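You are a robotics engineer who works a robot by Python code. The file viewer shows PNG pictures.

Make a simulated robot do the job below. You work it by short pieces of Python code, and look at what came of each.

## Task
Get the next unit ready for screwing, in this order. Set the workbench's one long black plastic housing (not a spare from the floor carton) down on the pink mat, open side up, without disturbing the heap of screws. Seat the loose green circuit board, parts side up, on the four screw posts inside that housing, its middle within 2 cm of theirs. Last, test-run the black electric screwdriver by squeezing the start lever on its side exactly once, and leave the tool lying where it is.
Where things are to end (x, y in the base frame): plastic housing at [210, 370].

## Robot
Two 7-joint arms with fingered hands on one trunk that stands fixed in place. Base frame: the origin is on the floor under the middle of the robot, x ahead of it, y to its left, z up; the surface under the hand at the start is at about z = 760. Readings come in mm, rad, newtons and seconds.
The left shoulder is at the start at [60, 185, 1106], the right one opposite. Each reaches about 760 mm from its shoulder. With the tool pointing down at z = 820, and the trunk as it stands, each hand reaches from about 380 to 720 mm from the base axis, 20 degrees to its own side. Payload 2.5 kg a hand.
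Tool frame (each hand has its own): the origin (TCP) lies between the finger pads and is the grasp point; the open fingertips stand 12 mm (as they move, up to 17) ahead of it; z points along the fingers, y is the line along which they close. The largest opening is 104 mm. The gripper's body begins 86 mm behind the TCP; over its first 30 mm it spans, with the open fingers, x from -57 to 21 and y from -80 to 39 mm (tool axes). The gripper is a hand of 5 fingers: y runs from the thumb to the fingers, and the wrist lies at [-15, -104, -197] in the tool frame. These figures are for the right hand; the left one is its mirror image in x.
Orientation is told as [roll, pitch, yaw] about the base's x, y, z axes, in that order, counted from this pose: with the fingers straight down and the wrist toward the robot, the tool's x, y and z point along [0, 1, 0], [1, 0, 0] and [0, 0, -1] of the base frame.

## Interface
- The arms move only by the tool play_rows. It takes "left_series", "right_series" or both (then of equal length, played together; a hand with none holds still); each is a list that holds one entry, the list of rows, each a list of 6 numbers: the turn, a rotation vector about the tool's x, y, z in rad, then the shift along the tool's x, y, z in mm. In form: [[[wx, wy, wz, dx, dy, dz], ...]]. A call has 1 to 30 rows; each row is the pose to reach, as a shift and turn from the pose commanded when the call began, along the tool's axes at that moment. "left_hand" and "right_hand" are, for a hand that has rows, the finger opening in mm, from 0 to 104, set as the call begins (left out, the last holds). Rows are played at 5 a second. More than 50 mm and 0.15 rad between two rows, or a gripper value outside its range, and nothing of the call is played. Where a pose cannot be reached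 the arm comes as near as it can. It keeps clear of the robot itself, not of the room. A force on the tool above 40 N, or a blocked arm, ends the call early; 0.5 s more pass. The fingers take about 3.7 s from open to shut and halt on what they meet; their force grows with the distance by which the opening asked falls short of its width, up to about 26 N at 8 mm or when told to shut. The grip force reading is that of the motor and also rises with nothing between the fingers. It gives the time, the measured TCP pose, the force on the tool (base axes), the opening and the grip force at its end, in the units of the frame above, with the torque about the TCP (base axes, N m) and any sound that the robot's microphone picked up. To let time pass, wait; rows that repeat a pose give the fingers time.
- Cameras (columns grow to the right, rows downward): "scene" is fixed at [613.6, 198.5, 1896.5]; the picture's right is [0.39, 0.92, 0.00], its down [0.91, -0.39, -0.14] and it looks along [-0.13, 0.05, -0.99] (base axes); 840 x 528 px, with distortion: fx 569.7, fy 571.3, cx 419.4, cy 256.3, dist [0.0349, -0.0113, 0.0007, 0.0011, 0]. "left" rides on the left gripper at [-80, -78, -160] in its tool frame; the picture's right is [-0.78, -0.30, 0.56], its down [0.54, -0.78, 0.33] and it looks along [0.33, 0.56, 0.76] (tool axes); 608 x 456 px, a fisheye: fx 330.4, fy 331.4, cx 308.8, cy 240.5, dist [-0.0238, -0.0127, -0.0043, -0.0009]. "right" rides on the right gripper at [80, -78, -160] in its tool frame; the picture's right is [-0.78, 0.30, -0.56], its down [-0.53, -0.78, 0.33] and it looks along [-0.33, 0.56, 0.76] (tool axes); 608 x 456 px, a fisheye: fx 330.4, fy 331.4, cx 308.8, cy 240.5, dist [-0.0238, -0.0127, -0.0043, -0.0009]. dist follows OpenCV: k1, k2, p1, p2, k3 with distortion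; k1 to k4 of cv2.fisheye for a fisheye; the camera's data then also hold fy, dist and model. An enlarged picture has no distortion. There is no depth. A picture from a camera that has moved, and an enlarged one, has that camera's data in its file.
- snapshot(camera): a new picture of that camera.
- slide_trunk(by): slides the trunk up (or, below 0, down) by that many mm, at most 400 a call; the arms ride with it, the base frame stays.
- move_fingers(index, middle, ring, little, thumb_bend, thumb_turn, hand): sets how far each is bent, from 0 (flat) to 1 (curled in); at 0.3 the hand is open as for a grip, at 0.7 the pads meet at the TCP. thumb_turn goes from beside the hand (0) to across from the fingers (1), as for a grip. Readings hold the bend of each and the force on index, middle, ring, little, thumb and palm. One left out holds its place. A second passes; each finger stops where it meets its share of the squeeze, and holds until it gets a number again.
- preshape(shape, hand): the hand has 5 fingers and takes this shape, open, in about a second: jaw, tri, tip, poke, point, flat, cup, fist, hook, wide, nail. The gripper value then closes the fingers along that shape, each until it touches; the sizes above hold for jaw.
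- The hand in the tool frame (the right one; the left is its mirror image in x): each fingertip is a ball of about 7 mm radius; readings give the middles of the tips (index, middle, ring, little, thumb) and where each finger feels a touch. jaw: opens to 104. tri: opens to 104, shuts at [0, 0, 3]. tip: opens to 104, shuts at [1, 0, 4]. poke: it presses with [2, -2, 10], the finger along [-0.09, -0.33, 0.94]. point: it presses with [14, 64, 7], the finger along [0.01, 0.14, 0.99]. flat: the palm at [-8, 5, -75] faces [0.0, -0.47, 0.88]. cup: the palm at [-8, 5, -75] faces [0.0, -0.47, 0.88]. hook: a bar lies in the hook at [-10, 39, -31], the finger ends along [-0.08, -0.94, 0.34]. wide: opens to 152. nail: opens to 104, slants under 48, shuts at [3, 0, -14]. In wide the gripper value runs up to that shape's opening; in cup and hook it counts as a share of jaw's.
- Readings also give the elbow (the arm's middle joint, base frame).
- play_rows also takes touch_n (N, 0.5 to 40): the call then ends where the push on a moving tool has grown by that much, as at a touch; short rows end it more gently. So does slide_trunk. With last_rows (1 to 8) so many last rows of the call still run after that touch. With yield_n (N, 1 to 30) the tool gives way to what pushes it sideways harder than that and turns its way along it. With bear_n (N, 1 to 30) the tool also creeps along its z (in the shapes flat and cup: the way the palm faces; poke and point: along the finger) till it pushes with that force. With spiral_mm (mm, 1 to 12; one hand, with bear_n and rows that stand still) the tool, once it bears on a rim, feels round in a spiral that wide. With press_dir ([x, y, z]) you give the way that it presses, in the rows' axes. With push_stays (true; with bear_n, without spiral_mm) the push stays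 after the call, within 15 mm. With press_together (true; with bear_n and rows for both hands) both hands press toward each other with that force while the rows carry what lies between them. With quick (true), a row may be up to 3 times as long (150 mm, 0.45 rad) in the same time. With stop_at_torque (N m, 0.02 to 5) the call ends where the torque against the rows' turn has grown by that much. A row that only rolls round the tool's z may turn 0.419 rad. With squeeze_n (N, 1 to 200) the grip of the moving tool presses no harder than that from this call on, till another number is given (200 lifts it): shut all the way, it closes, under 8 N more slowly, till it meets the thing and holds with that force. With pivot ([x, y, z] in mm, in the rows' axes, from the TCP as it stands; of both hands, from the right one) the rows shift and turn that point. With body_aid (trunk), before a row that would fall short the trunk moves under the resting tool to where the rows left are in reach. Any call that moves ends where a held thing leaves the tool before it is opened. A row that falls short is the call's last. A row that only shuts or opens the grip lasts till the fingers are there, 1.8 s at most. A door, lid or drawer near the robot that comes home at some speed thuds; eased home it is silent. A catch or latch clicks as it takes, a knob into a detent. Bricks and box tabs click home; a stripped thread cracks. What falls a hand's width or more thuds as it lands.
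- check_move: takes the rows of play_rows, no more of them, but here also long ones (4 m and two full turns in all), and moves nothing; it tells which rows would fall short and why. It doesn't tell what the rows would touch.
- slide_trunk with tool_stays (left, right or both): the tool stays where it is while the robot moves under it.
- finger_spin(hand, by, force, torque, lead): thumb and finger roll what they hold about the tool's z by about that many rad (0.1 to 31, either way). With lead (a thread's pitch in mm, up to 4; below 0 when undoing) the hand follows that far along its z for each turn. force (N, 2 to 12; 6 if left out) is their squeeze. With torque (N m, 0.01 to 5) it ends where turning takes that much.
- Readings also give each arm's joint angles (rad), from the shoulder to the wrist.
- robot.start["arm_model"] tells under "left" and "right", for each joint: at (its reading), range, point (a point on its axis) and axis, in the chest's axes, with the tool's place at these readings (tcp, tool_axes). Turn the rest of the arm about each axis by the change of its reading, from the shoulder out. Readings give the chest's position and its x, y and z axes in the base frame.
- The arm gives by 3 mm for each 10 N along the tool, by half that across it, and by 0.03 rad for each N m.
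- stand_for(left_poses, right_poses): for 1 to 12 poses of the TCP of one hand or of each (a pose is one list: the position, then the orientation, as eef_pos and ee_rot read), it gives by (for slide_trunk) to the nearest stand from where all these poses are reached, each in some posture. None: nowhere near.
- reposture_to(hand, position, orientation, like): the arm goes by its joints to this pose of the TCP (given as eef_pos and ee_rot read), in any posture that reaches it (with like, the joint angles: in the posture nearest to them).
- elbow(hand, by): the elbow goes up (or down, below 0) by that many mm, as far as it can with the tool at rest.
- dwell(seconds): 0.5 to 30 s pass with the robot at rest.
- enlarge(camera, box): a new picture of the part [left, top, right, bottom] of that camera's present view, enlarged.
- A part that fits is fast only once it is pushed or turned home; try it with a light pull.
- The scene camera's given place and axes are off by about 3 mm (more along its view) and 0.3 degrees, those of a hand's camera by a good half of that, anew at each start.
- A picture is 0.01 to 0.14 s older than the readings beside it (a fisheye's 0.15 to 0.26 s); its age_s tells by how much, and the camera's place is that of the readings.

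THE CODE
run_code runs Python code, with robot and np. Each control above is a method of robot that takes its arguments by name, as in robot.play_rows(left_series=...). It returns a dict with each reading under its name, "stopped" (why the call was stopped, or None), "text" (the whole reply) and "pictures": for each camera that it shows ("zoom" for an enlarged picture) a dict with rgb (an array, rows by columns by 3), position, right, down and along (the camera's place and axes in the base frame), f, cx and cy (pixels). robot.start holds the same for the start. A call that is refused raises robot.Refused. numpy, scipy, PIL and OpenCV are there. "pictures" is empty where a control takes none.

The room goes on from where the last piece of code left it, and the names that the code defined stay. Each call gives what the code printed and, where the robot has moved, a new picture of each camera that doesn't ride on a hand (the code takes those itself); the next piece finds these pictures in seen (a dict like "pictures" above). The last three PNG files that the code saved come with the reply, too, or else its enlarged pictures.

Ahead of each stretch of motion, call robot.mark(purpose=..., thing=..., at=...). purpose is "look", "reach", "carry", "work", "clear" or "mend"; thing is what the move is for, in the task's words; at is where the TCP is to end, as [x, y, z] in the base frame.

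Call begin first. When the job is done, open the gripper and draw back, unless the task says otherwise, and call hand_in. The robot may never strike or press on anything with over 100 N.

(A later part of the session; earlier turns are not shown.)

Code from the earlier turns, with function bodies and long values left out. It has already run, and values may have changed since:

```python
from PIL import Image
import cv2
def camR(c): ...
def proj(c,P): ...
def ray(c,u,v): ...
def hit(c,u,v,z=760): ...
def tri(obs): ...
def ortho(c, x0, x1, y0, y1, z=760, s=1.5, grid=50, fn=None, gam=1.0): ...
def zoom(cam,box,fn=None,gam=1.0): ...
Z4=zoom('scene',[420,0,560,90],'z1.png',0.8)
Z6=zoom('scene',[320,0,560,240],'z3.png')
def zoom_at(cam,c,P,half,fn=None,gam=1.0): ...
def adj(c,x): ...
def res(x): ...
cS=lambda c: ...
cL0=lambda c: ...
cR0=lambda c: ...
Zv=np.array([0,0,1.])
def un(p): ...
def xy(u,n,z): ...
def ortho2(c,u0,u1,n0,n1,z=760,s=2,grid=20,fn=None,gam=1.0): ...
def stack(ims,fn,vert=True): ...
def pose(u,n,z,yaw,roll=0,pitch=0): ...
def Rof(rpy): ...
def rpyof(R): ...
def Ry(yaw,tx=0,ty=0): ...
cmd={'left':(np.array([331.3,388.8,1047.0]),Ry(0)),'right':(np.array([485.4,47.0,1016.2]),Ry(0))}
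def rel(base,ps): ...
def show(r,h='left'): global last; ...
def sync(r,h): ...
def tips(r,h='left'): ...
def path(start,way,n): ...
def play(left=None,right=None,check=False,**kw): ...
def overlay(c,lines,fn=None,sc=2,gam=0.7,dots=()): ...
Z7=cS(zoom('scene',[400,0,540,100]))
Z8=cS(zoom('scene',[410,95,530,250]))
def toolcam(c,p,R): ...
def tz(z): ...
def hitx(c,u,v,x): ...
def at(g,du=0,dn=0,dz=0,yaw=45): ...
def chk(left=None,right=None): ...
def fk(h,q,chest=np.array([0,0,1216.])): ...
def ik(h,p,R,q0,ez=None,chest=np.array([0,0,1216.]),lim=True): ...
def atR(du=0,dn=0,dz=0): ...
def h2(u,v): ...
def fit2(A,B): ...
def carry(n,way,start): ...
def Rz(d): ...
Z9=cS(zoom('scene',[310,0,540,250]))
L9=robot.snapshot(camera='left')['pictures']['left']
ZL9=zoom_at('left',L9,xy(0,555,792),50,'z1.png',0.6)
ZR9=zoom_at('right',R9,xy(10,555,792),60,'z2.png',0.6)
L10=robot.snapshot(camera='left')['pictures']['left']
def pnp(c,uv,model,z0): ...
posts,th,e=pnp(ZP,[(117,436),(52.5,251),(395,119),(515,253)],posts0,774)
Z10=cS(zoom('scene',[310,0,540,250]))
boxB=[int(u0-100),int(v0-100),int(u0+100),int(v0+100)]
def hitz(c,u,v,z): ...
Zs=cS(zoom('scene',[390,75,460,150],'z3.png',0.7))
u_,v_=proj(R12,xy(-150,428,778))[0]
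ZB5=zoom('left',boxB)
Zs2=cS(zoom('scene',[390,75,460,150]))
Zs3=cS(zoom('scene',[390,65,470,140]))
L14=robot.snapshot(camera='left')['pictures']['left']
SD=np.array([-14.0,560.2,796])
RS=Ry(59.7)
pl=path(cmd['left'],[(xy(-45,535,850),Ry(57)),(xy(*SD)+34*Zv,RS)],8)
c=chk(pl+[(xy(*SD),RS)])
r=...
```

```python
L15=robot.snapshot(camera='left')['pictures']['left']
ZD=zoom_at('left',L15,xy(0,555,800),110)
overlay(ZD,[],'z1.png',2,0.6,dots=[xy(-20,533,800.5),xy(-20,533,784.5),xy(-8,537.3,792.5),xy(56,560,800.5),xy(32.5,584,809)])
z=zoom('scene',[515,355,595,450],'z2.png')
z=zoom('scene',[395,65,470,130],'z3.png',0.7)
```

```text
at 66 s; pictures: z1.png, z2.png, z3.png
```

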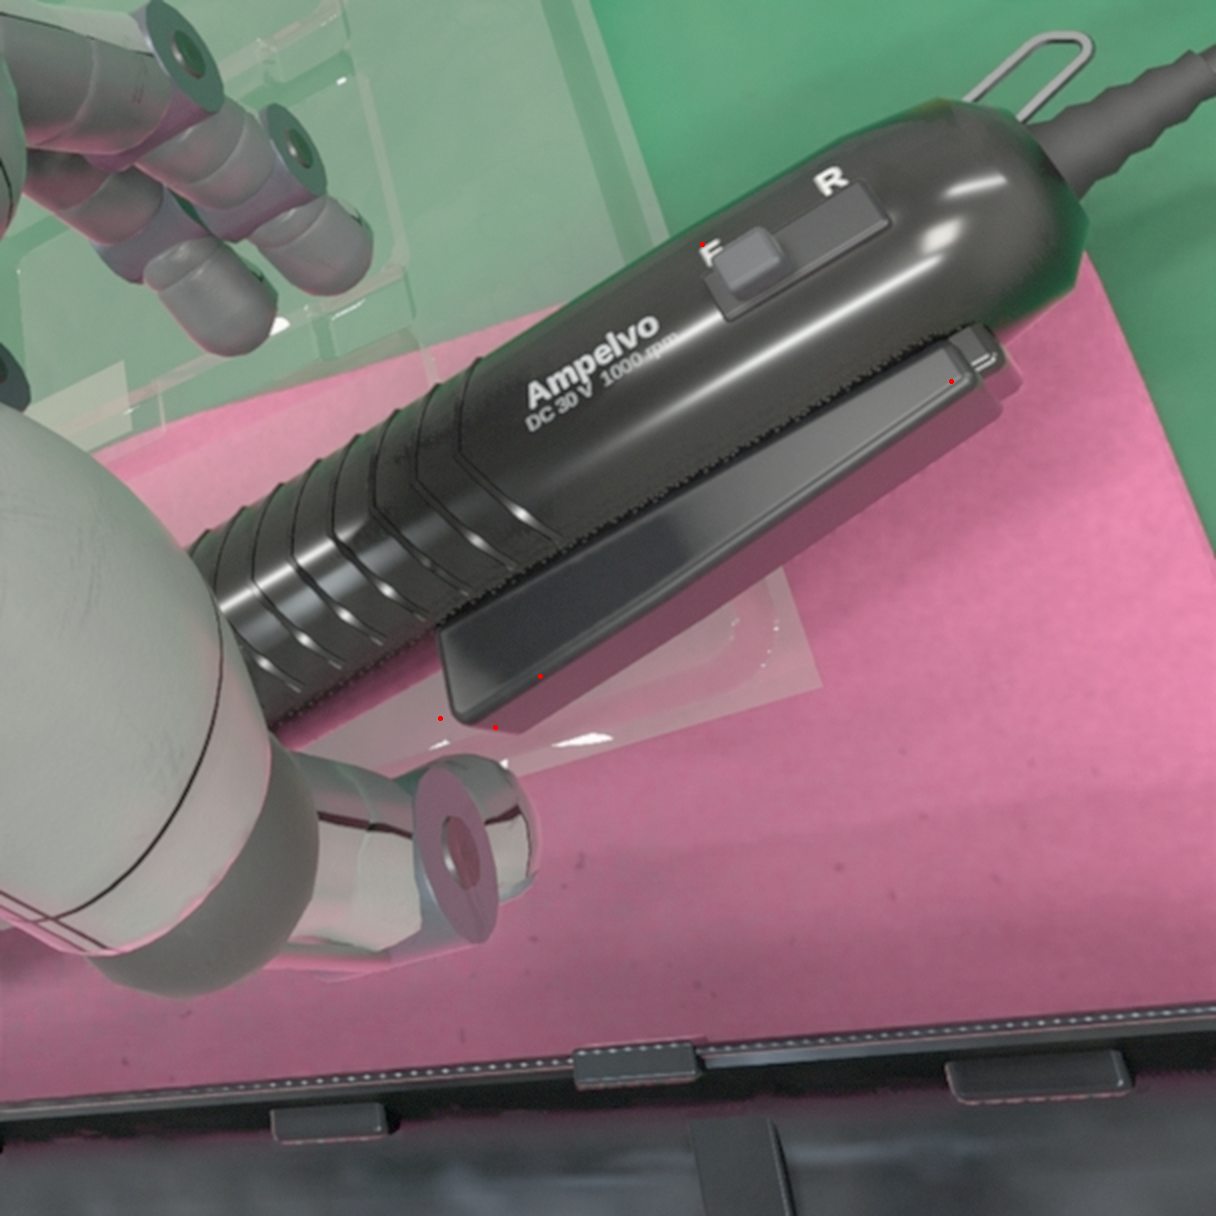

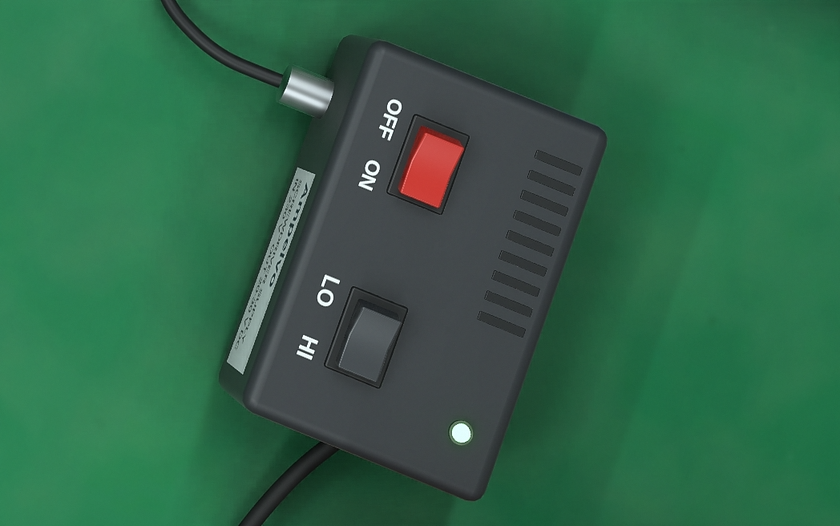

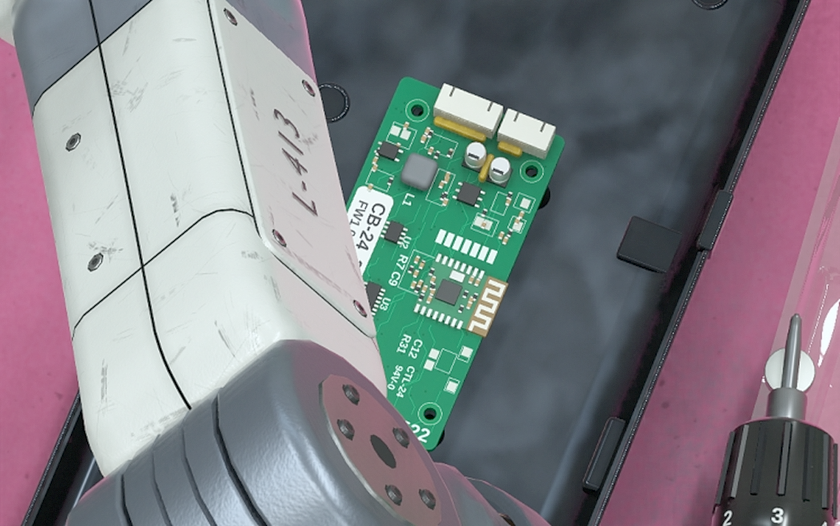

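```python
SD=np.array([-12.5,560.3,796.3])
r=play(path(cmd['left'],[(xy(*SD),RS)],4));print(tips(r))
boxD=[230,190,450,410]
ZD0=zoom('left',boxD)
if not r['stopped'] and max(r['left_finger forces'])<0.6:
    robot.mark(purpose='work',thing='start lever of the electric screwdriver',at=[float(v) for v in xy(*SD)])
    r=play([cmd['left']],left_hand=0,squeeze_n=16);print(tips(r));print(r['text'])
ZD1=zoom('left',boxD)
stack([overlay(ZD0,[],sc=1.3,gam=.6),overlay(ZD1,[],sc=1.3,gam=.6)],'z1.png',False)
```

```text
t 67.1 stopped None
left pos [385.4 404.1 796. ] un [-13.223 558.261 796.   ] rot [ 0.229 -0.057 59.759] F [-1.6, -0.8, -0.7] T [-0.02, -0.03, -0.02]
 width 63.3 grip 0.0 ff [0.0, 0.2, 0.1, 0.0, 0.0, 0.0] tips [[-9.3, 38.6, 4.8], [9.8, 39.0, 4.2], [25.1, -7.1, -54.8], [36.9, -8.7, -61.9], [-0.2, -39.9, 3.1]]
 q [-0.012, 0.675, 0.119, 2.005, 0.127, -1.702, 1.072] elbow [75.1, 356.8, 905.5] chest [-0.8, 0.4, 1116.9]
  EXTRA left joints allow a turn about the tool's z of [4.014, -0.524]
[[-14.083 597.956 791.201]
 [-32.652 593.477 791.878]
 [-35.46  545.003 850.893]
 [-46.433 540.45  858.038]
 [ -2.877 519.728 792.859]]
t 68.8 stopped None
left pos [385.5 404.6 796. ] un [-13.506 558.685 796.   ] rot [ 0.229 -0.057 59.759] F [1.1, 0.8, -0.9] T [0.03, 0.0, -0.01]
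 width 35.8 grip 15.9 ff [7.4, 7.7, 0.0, 0.0, 14.1, 0.0] tips [[-9.0, 24.9, 3.3], [8.2, 25.1, 4.4], [25.3, -6.9, -60.5], [35.6, -8.3, -66.4], [-0.6, -24.3, 2.6]]
 q [-0.012, 0.675, 0.12, 2.004, 0.127, -1.7, 1.072] elbow [77.7, 354.5, 906.5] chest [-0.8, 0.5, 1116.9]
  EXTRA left_mean force [0.27, 0.44, -0.07]
  EXTRA left_touch [[-9.2, 19.7, 4.5], [8.1, 20.8, 3.6], None, None, [0.1, -19.9, 3.3]]
  EXTRA right_mean force [0.14, -0.03, 0.14]
  EXTRA left joints allow a turn about the tool's z of [4.014, -0.524]
  EXTRA heard click
[[-11.16  585.056 792.689]
 [-27.848 580.868 791.658]
 [-35.963 545.57  856.594]
 [-45.542 541.593 862.534]
 [ -6.746 535.34  793.373]]
time_s: 68.8
left_eef_pos: [385.5, 404.6, 796.0]
left_ee_rot: [0.004, -0.001, 1.043]
left_ft_force: [1.1, 0.8, -0.9]
left_mean force: [0.27, 0.44, -0.07]
left_torque: [0.03, 0.0, -0.01]
left_width: 35.8
left_finger_force: 15.9
left_shape: tri
left_bend: [0.56, 0.56, 0.99, 0.99, 0.56, 1.0]
left_finger forces: [7.4, 7.7, 0.0, 0.0, 14.1, 0.0]
left_fingertips: [[-9.0, 24.9, 3.3], [8.2, 25.1, 4.4], [25.3, -6.9, -60.5], [35.6, -8.3, -66.4], [-0.6, -24.3, 2.6]]
left_touch: [[-9.2, 19.7, 4.5], [8.1, 20.8, 3.6], -, -, [0.1, -19.9, 3.3]]
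left_joint angles: [-0.012, 0.675, 0.12, 2.004, 0.127, -1.7, 1.072]
left_elbow: [77.7, 354.5, 906.5]
right_eef_pos: [363.5, 123.3, 870.5]
right_ee_rot: [0.001, -0.14, 0.601]
right_ft_force: [0.0, -0.1, 0.5]
right_mean force: [0.14, -0.03, 0.14]
right_torque: [-0.03, -0.02, 0.02]
right_width: 19.8
right_finger_force: 0.2
right_shape: jaw
right_bend: [0.62, 0.62, 0.63, 0.62, 0.62, 1.0]
right_finger forces: [0.0, 0.1, 0.0, 0.0, 0.0, 0.0]
right_fingertips: [[6.1, 17.6, 3.6], [-11.1, 16.3, 4.0], [-28.5, 18.0, -0.4], [-42.0, 19.8, -12.2], [0.1, -18.1, 3.3]]
right_joint angles: [1.265, 0.202, -1.573, 2.059, -2.615, 1.401, -1.861]
right_elbow: [313.6, -219.4, 1034.9]
left joints allow a turn about the tool's z of: [4.014, -0.524]
trunk travel left (down, up): [-511.0, 429.0]
chest position: [-0.8, 0.5, 1116.9]
chest axes: [[1.0, 0.0, 0.0], [0.0, 1.0, -0.0001], [0.0, 0.0001, 1.0]]
heard: click
at 69 s; pictures: scene, z1.png
```

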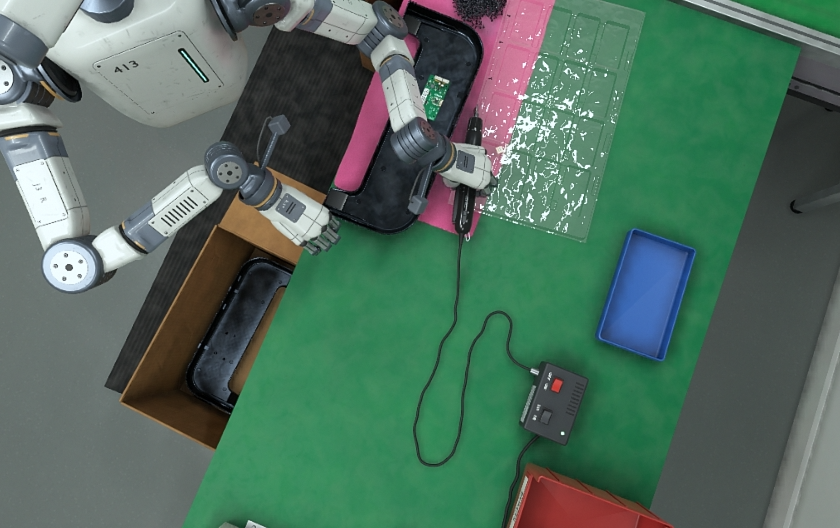

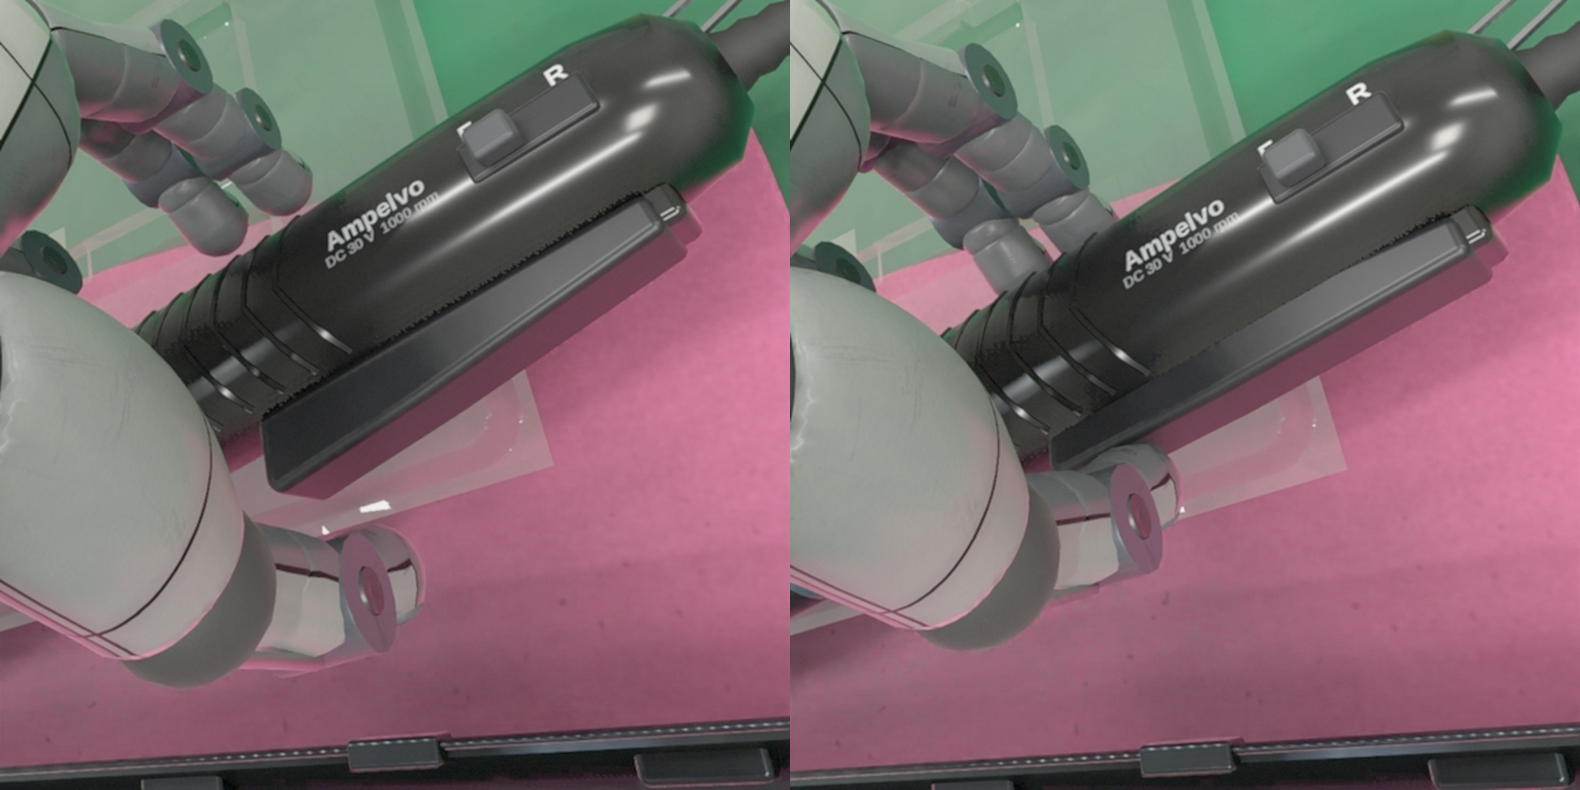

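```python
r=robot.dwell(seconds=0.5);show(r)
robot.mark(purpose='clear',thing='electric screwdriver',at=[float(v) for v in xy(-12.5,555,910)])
r=play([cmd['left']],left_hand=64)
ZD2=zoom('left',boxD,'z1.png',0.6)
if max(r['left_finger forces'])<0.6 and r['left_width']>58:
    pl=path(cmd['left'],[(xy(*SD)+40*Zv,RS),(xy(-12.5,555,910),RS)],6)
    c=chk(pl);print(c)
    if c.startswith('every'): r=play(pl)
Z11=cS(zoom('scene',[400,0,540,100]))
stack([ortho2(z,-440,-300,360,530,z=763,s=5,grid=0) for z in (Z7,Z11)],'o2.png',False)
L16=robot.snapshot(camera='left')['pictures']['left']
Z12=cS(zoom('scene',[310,0,540,250],'z3.png',0.7))
```

```text
t 73.2 stopped None
left pos [385.5 404.3 795.8] un [-13.294 558.473 795.8  ] rot [ 0.229 -0.057 59.759] F [-0.4, -1.0, 0.2] T [0.03, 0.01, 0.0]
 width 36.1 grip 15.8 ff [7.3, 7.4, 0.1, 0.0, 14.8, 0.0] tips [[-9.0, 24.9, 3.3], [7.8, 24.8, 4.6], [25.1, -4.4, -66.2], [37.0, -5.4, -71.1], [-0.6, -24.3, 2.6]]
 q [-0.012, 0.675, 0.119, 2.004, 0.127, -1.7, 1.072] elbow [76.9, 358.6, 905.9] chest [-0.7, 0.5, 1116.8]
  EXTRA left_mean force [0.07, -0.18, 0.28]
  EXTRA left_touch [[-9.0, 20.0, 4.5], [8.0, 21.2, 4.0], None, None, [0.7, -19.5, 3.3]]
  EXTRA right_mean force [0.38, -0.27, -0.01]
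t 74.7 stopped None
left pos [385.5 404.3 796.2] un [-13.294 558.473 796.2  ] rot [ 0.229 -0.057 59.759] F [0.4, 0.2, -0.2] T [-0.04, 0.01, 0.01]
 width 64.5 grip 0.0 ff [0.0, 0.0, 0.0, 0.0, 0.0, 0.0] tips [[-8.9, 39.2, 4.1], [9.2, 38.4, 3.8], [25.3, -6.5, -57.1], [35.9, -8.3, -64.1], [0.7, -40.0, 3.4]]
 q [-0.012, 0.675, 0.119, 2.005, 0.127, -1.7, 1.072] elbow [80.3, 357.6, 907.0] chest [-0.8, 0.4, 1116.8]
  EXTRA left_mean force [-0.09, -0.11, -0.31]
  EXTRA right_mean force [-0.14, 0.03, -0.26]
  EXTRA left joints allow a turn about the tool's z of [4.014, -0.524]
every row is in reach
t 76.6 stopped None
left pos [382.9 398.8 909.8] un [-11.243 552.745 909.8  ] rot [ 0.229 -0.115 59.759] F [-0.3, 0.1, 0.0] T [-0.01, 0.03, 0.01]
 width 64.4 grip 0.0 ff [0.0, 0.0, 0.1, 0.0, 0.1, 0.1] tips [[-8.9, 39.2, 4.1], [9.2, 38.4, 3.8], [25.1, -7.0, -54.8], [37.6, -7.7, -61.9], [0.7, -40.0, 3.4]]
 q [0.229, 0.953, 0.084, 2.142, 0.45, -2.012, 1.169] elbow [115.8, 406.8, 968.7] chest [-0.8, 0.4, 1116.9]
  EXTRA left joints allow a turn about the tool's z of [4.014, -0.175]
at 77 s; pictures: scene, z1.png, o2.png, z3.png
```

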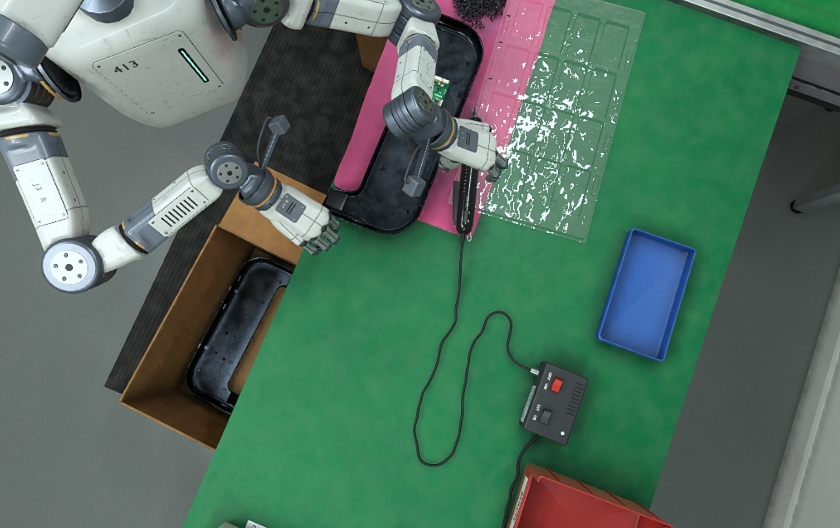

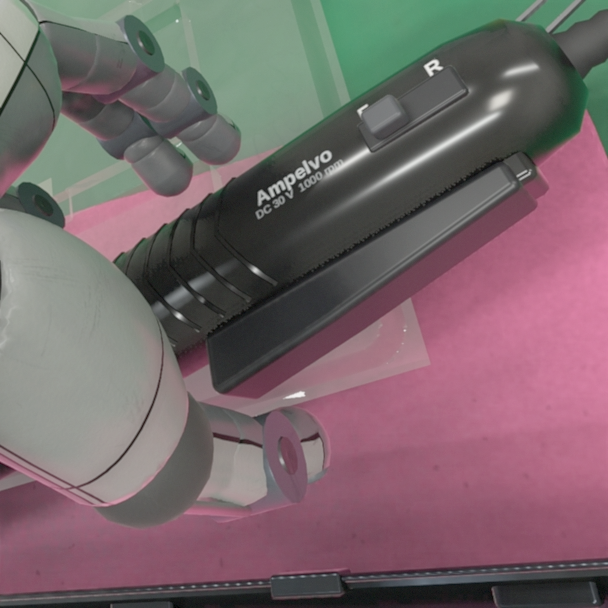

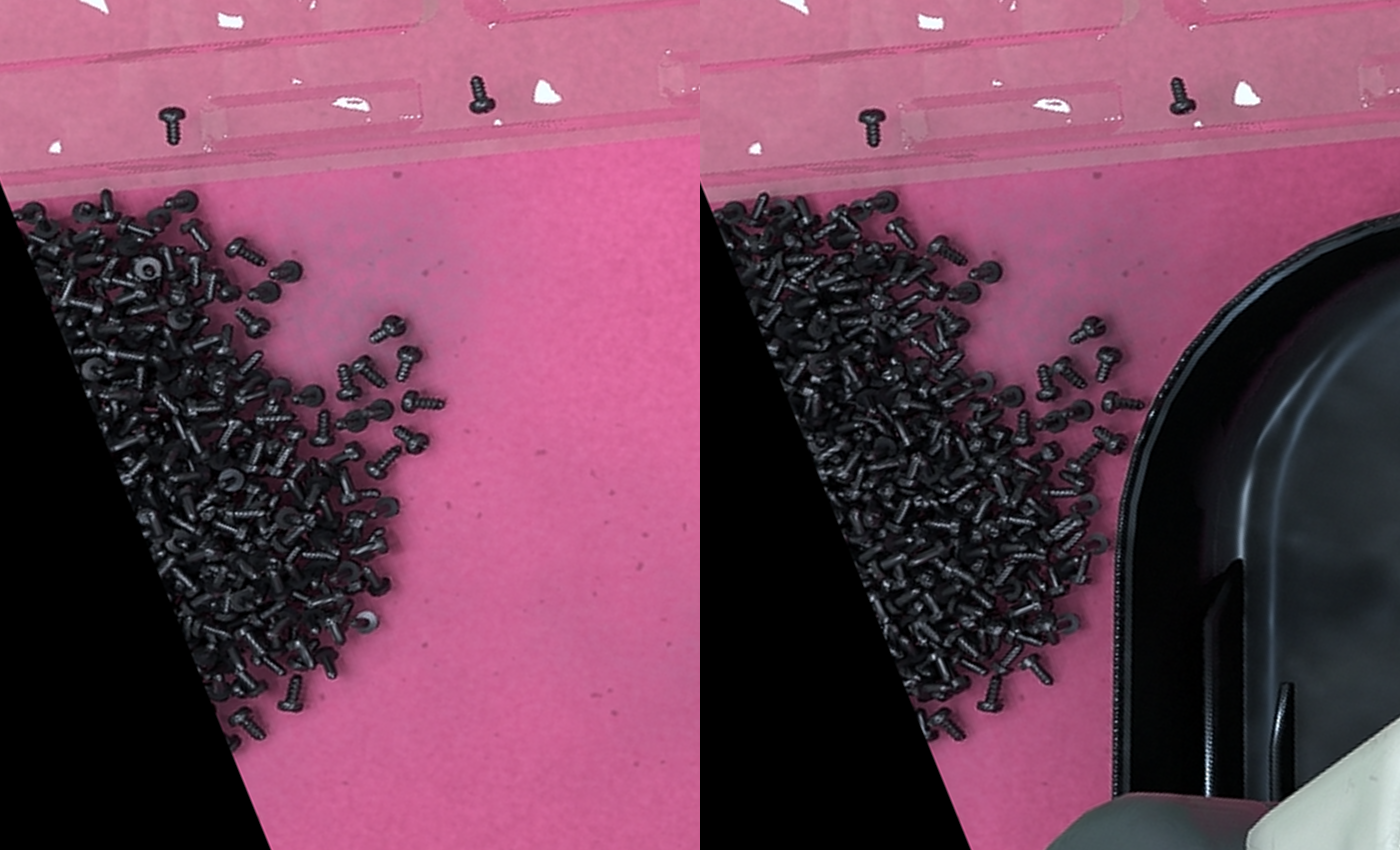

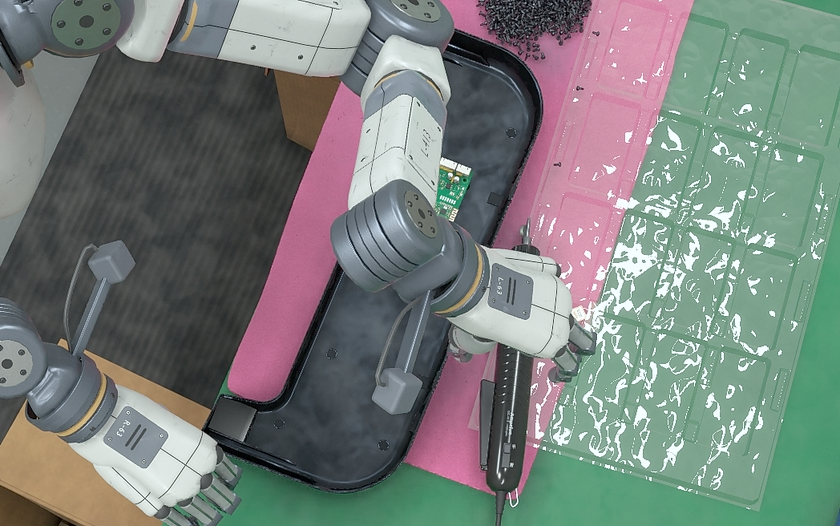

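```python
ims=[ortho2(z,-450,-330,370,510,z=770,s=4,grid=0,gam=0.55) for z in (cS(Z4),Z7,Z10,Z11)]
stack(ims,'o2.png',False)
Z13=cS(zoom('scene',[445,0,515,30],'z1.png',0.55))
Image.fromarray((255*(Z7['rgb']/255.)**.55).astype(np.uint8)).save('z2.png')
```

```text
at 77 s; pictures: o2.png, z1.png, z2.png
```

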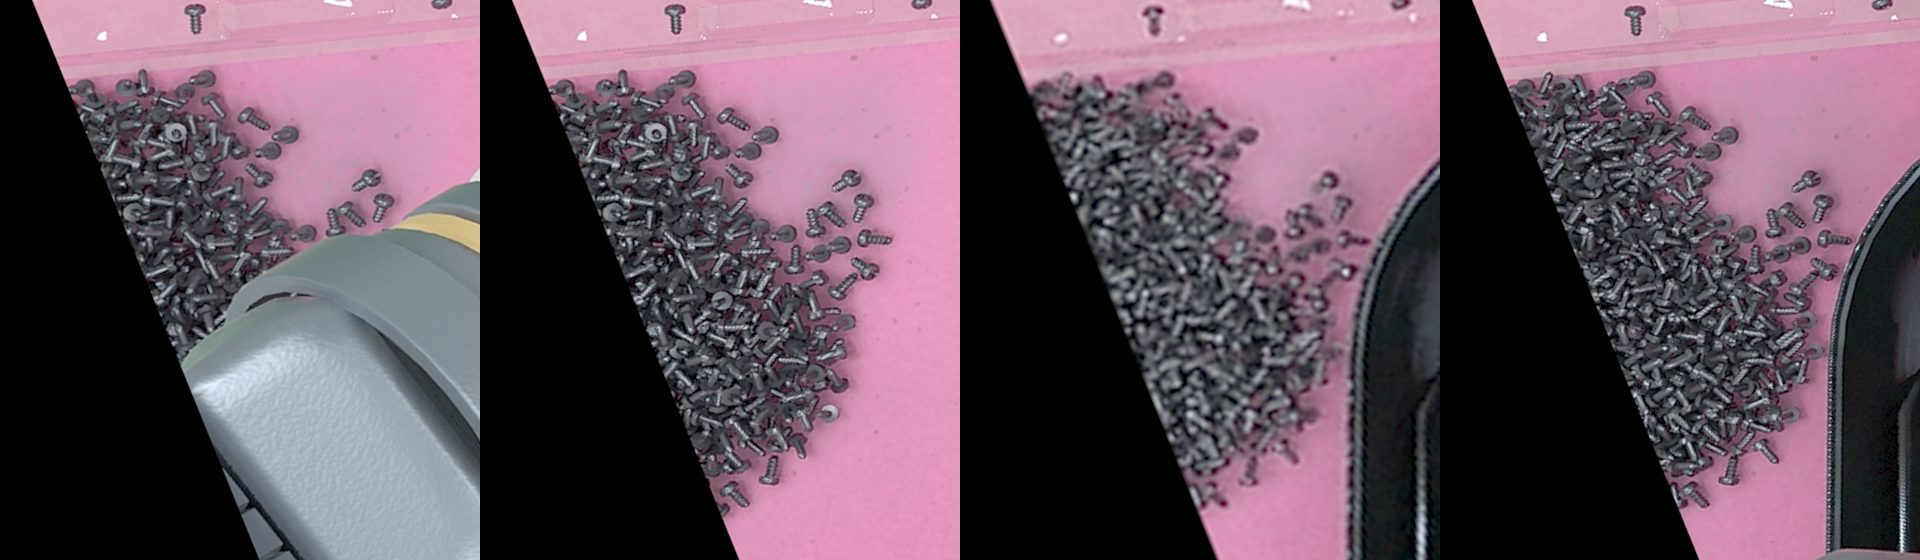

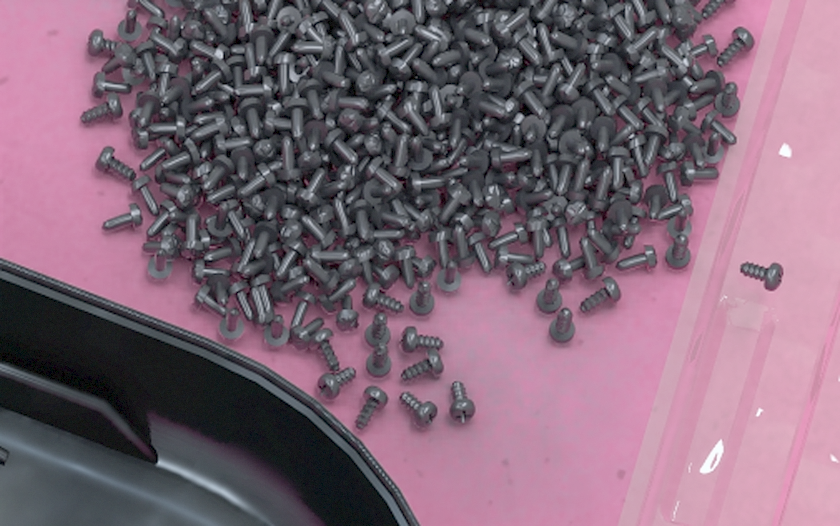

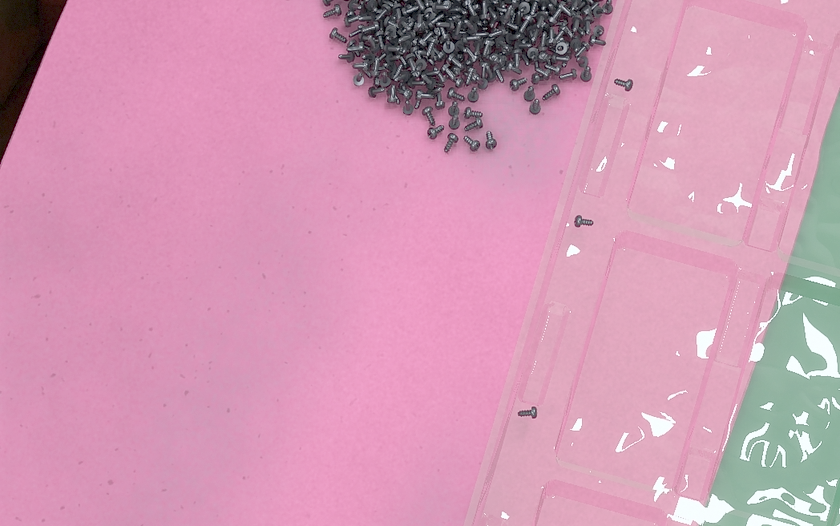

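```python
def gimg(z,s=4,zz=772):
    a=np.array(ortho2(z,-470,-320,350,530,z=zz,s=s,grid=0)).astype(np.float32)
    m=((a.max(2)>3)&((a[...,0]-a[...,1])<25)).astype(np.uint8)
    m=cv2.erode(cv2.morphologyEx(m,cv2.MORPH_CLOSE,np.ones((7,7))),np.ones((13,13))); m[:,int(108*s):]=0
    g=np.clip(a[...,1],0,110);g=cv2.GaussianBlur(g,(0,0),2)-cv2.GaussianBlur(g,(0,0),9)
    return g*m,m.astype(np.float32)
from scipy.signal import fftconvolve
def reg(za,zb):
    A,ma=gimg(za);B,mb=gimg(zb);best=[]
    c=((470-410)*4,(530-440)*4)
    for ang in np.arange(-180,180,1.5):
        M=cv2.getRotationMatrix2D(c,float(ang),1);a=cv2.warpAffine(A,M,A.shape[::-1]);m=cv2.warpAffine(ma,M,A.shape[::-1])
        cc=lambda x,y:fftconvolve(x[::2,::2],y[::2,::2][::-1,::-1],'same')
        n=cc(mb,m);v=cc(B,a)/np.sqrt(np.maximum(cc(B*B,m)*cc(mb,a*a),1));v[n<3000]=0
        i=np.unravel_index(v.argmax(),v.shape);best.append((round(float(v.max()),2),float(ang),(i[1]-v.shape[1]//2)/2,-(i[0]-v.shape[0]//2)/2))
    return sorted(best)[::-1][:3]
print('0->7',reg(cS(Z4),Z7));print('7->28',reg(Z7,Z9));print('28->41',reg(Z9,Z10));print('41->77',reg(Z10,Z11));print('7->77',reg(Z7,Z11))
stack([ortho2(z,-450,-330,370,510,z=770,s=4,grid=0,gam=0.55) for z in (cS(Z6),Z9,Z10,Z12)],'o2.png',False)
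```

```text
0->7 [(0.71, 0.0, np.float64(0.0), np.float64(0.0)), (0.62, -1.5, np.float64(-0.5), np.float64(0.0)), (0.58, 1.5, np.float64(0.5), np.float64(0.0))]
7->28 [(0.68, 0.0, np.float64(0.0), np.float64(-0.5)), (0.61, -1.5, np.float64(-0.5), np.float64(0.0)), (0.6, 1.5, np.float64(0.0), np.float64(-0.5))]
28->41 [(0.29, 67.5, np.float64(50.5), np.float64(-46.5)), (0.28, 69.0, np.float64(51.0), np.float64(-46.0)), (0.27, 141.0, np.float64(27.5), np.float64(41.5))]
41->77 [(0.7, 0.0, np.float64(0.5), np.float64(0.0)), (0.58, -1.5, np.float64(0.5), np.float64(0.5)), (0.54, 1.5, np.float64(0.0), np.float64(-0.5))]
7->77 [(0.27, 82.5, np.float64(18.5), np.float64(12.5)), (0.27, 81.0, np.float64(18.0), np.float64(12.0)), (0.26, -72.0, np.float64(11.5), np.float64(-33.5))]
at 77 s; pictures: o2.png
```

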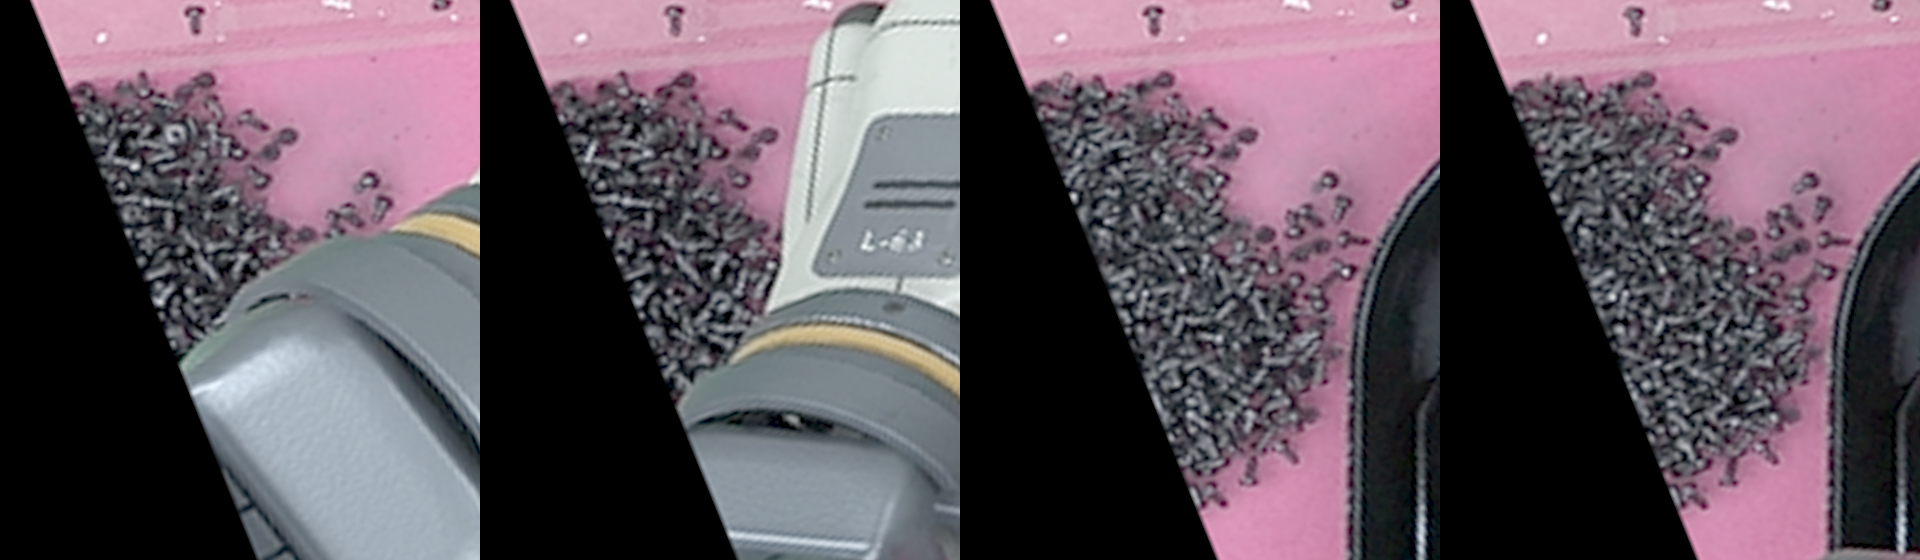

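```python
def g2(z): 
    a=np.array(ortho2(z,-470,-320,350,530,z=765,s=4,grid=0)).astype(np.float32);return np.clip(a[...,1],0,100)
A,B=g2(Z7),g2(Z11)
for u,n in((-415,475),(-405,455),(-395,440),(-380,425),(-385,410),(-400,420),(-372,415)):
    x,y=(u+470)*4,(530-n)*4;best=(0,)
    for ang in range(-180,180,4):
        a=cv2.warpAffine(A,cv2.getRotationMatrix2D((x,y),ang,1),A.shape[::-1])[y-30:y+30,x-30:x+30]
        hp=lambda g:cv2.GaussianBlur(g,(0,0),1.2)-cv2.GaussianBlur(g,(0,0),7)
        m=cv2.matchTemplate(hp(B),hp(a),cv2.TM_CCOEFF_NORMED);_,v,_,l=cv2.minMaxLoc(m)
        if v>best[0]:best=(round(v,2),ang,(l[0]+30-x)/4,-(l[1]+30-y)/4)
    print(u,n,best)
stack([ortho2(z,-540,-320,350,530,z=768,s=3,grid=20,gam=0.55) for z in (L9,L10,Z11)],'o2.png',False)
stack([ortho2(z,-420,-345,380,500,z=765,s=9,grid=0,gam=0.5) for z in (Z7,Z11)],'o3.png',False)
```

```text
-415 475 (1.0, -180, -38.0, 6.25)
-405 455 (1.0, -180, -56.5, 46.25)
-395 440 (1.0, -176, -66.5, 61.5)
-380 425 (1.0, -180, -82.0, 77.75)
-385 410 (1.0, -180, -58.5, 49.0)
-400 420 (1.0, -180, -56.0, 68.5)
-372 415 (1.0, -180, -78.5, 60.25)
at 77 s; pictures: o2.png, o3.png
```

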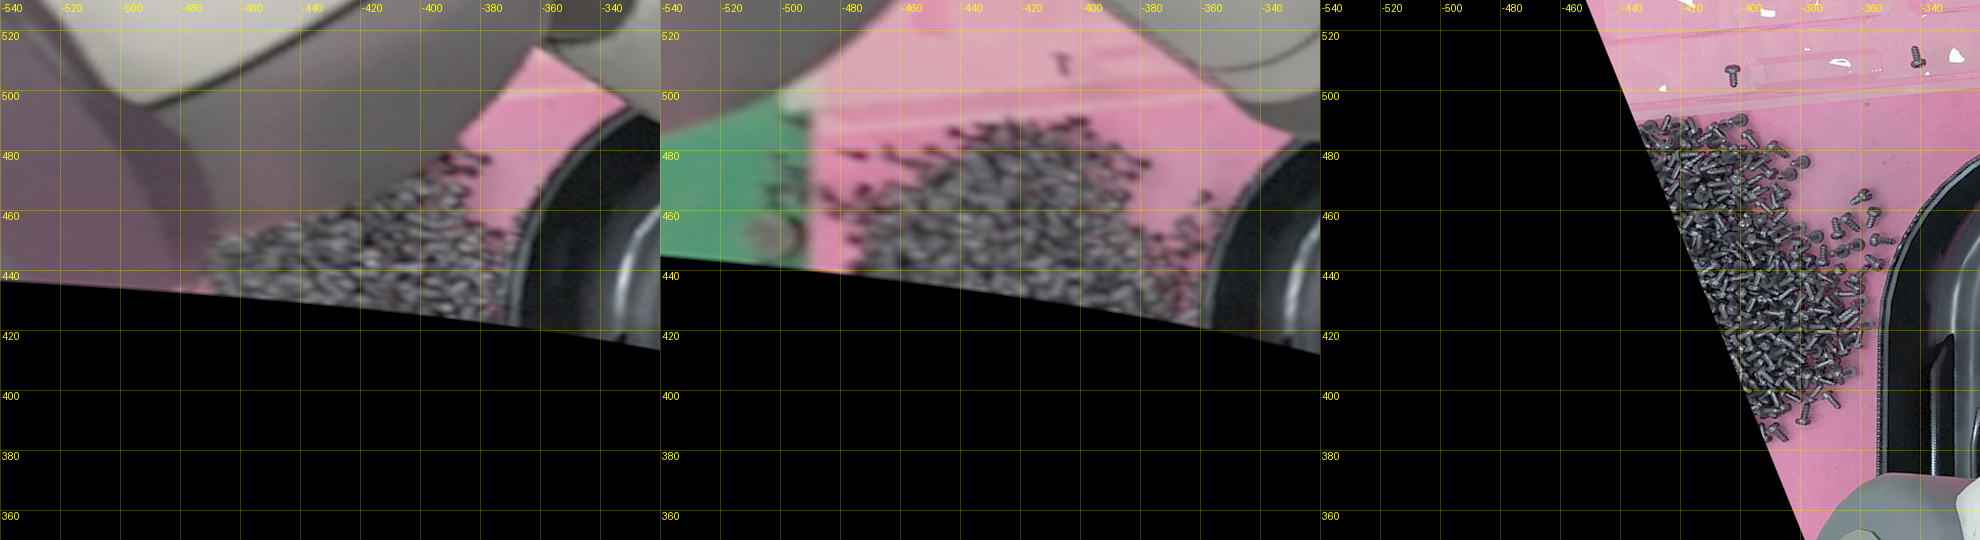

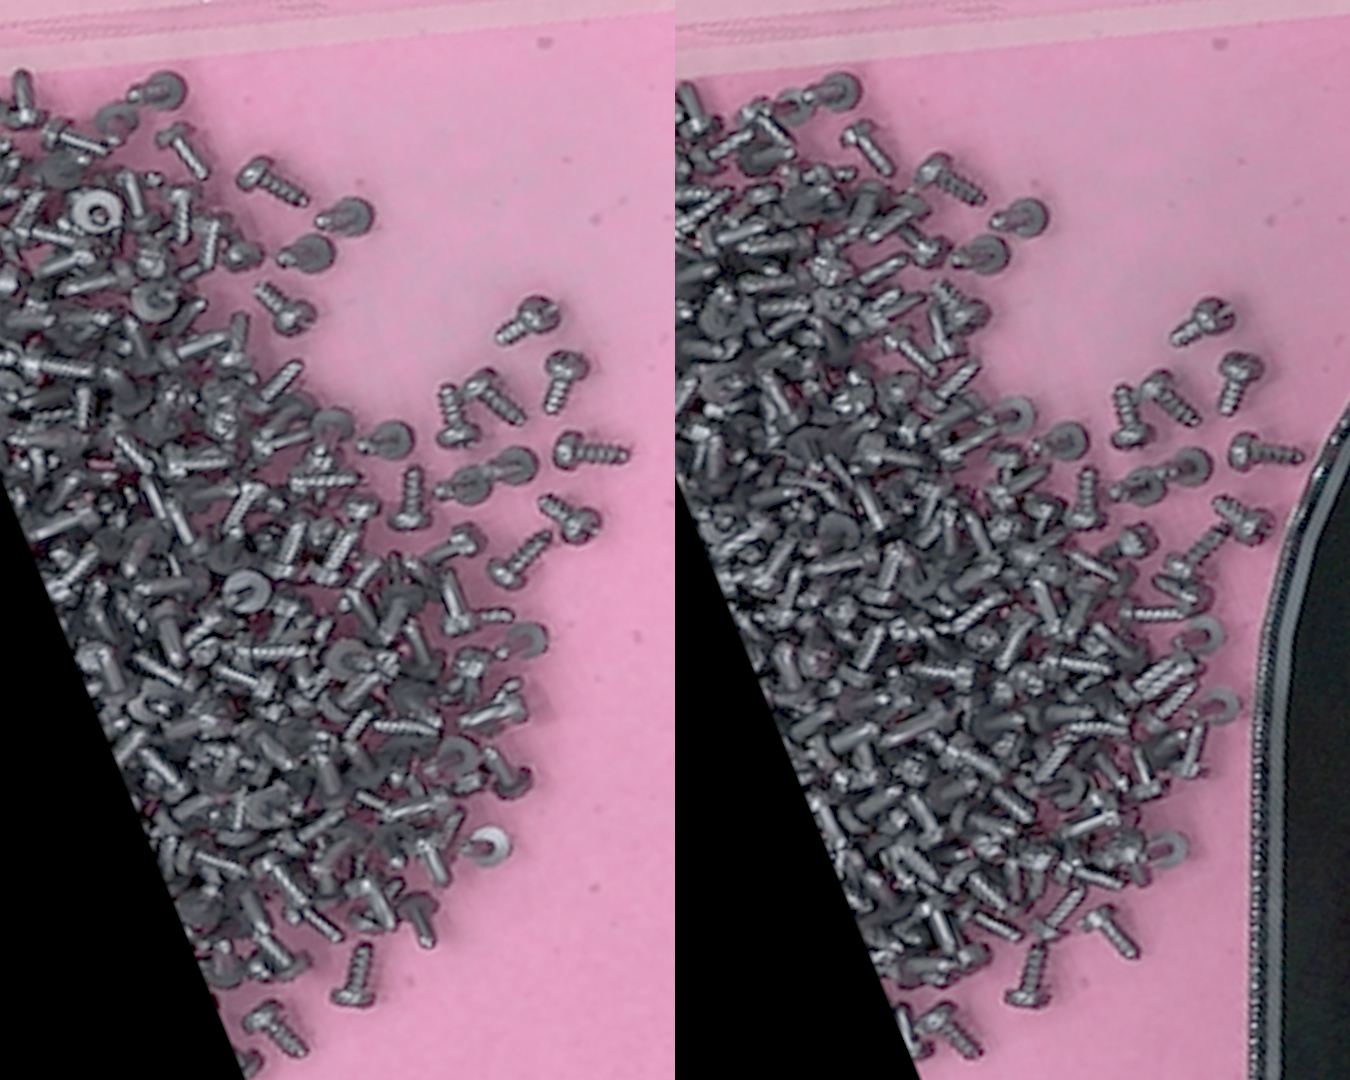

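Request:
hand_in()

```text
Handed in.
```

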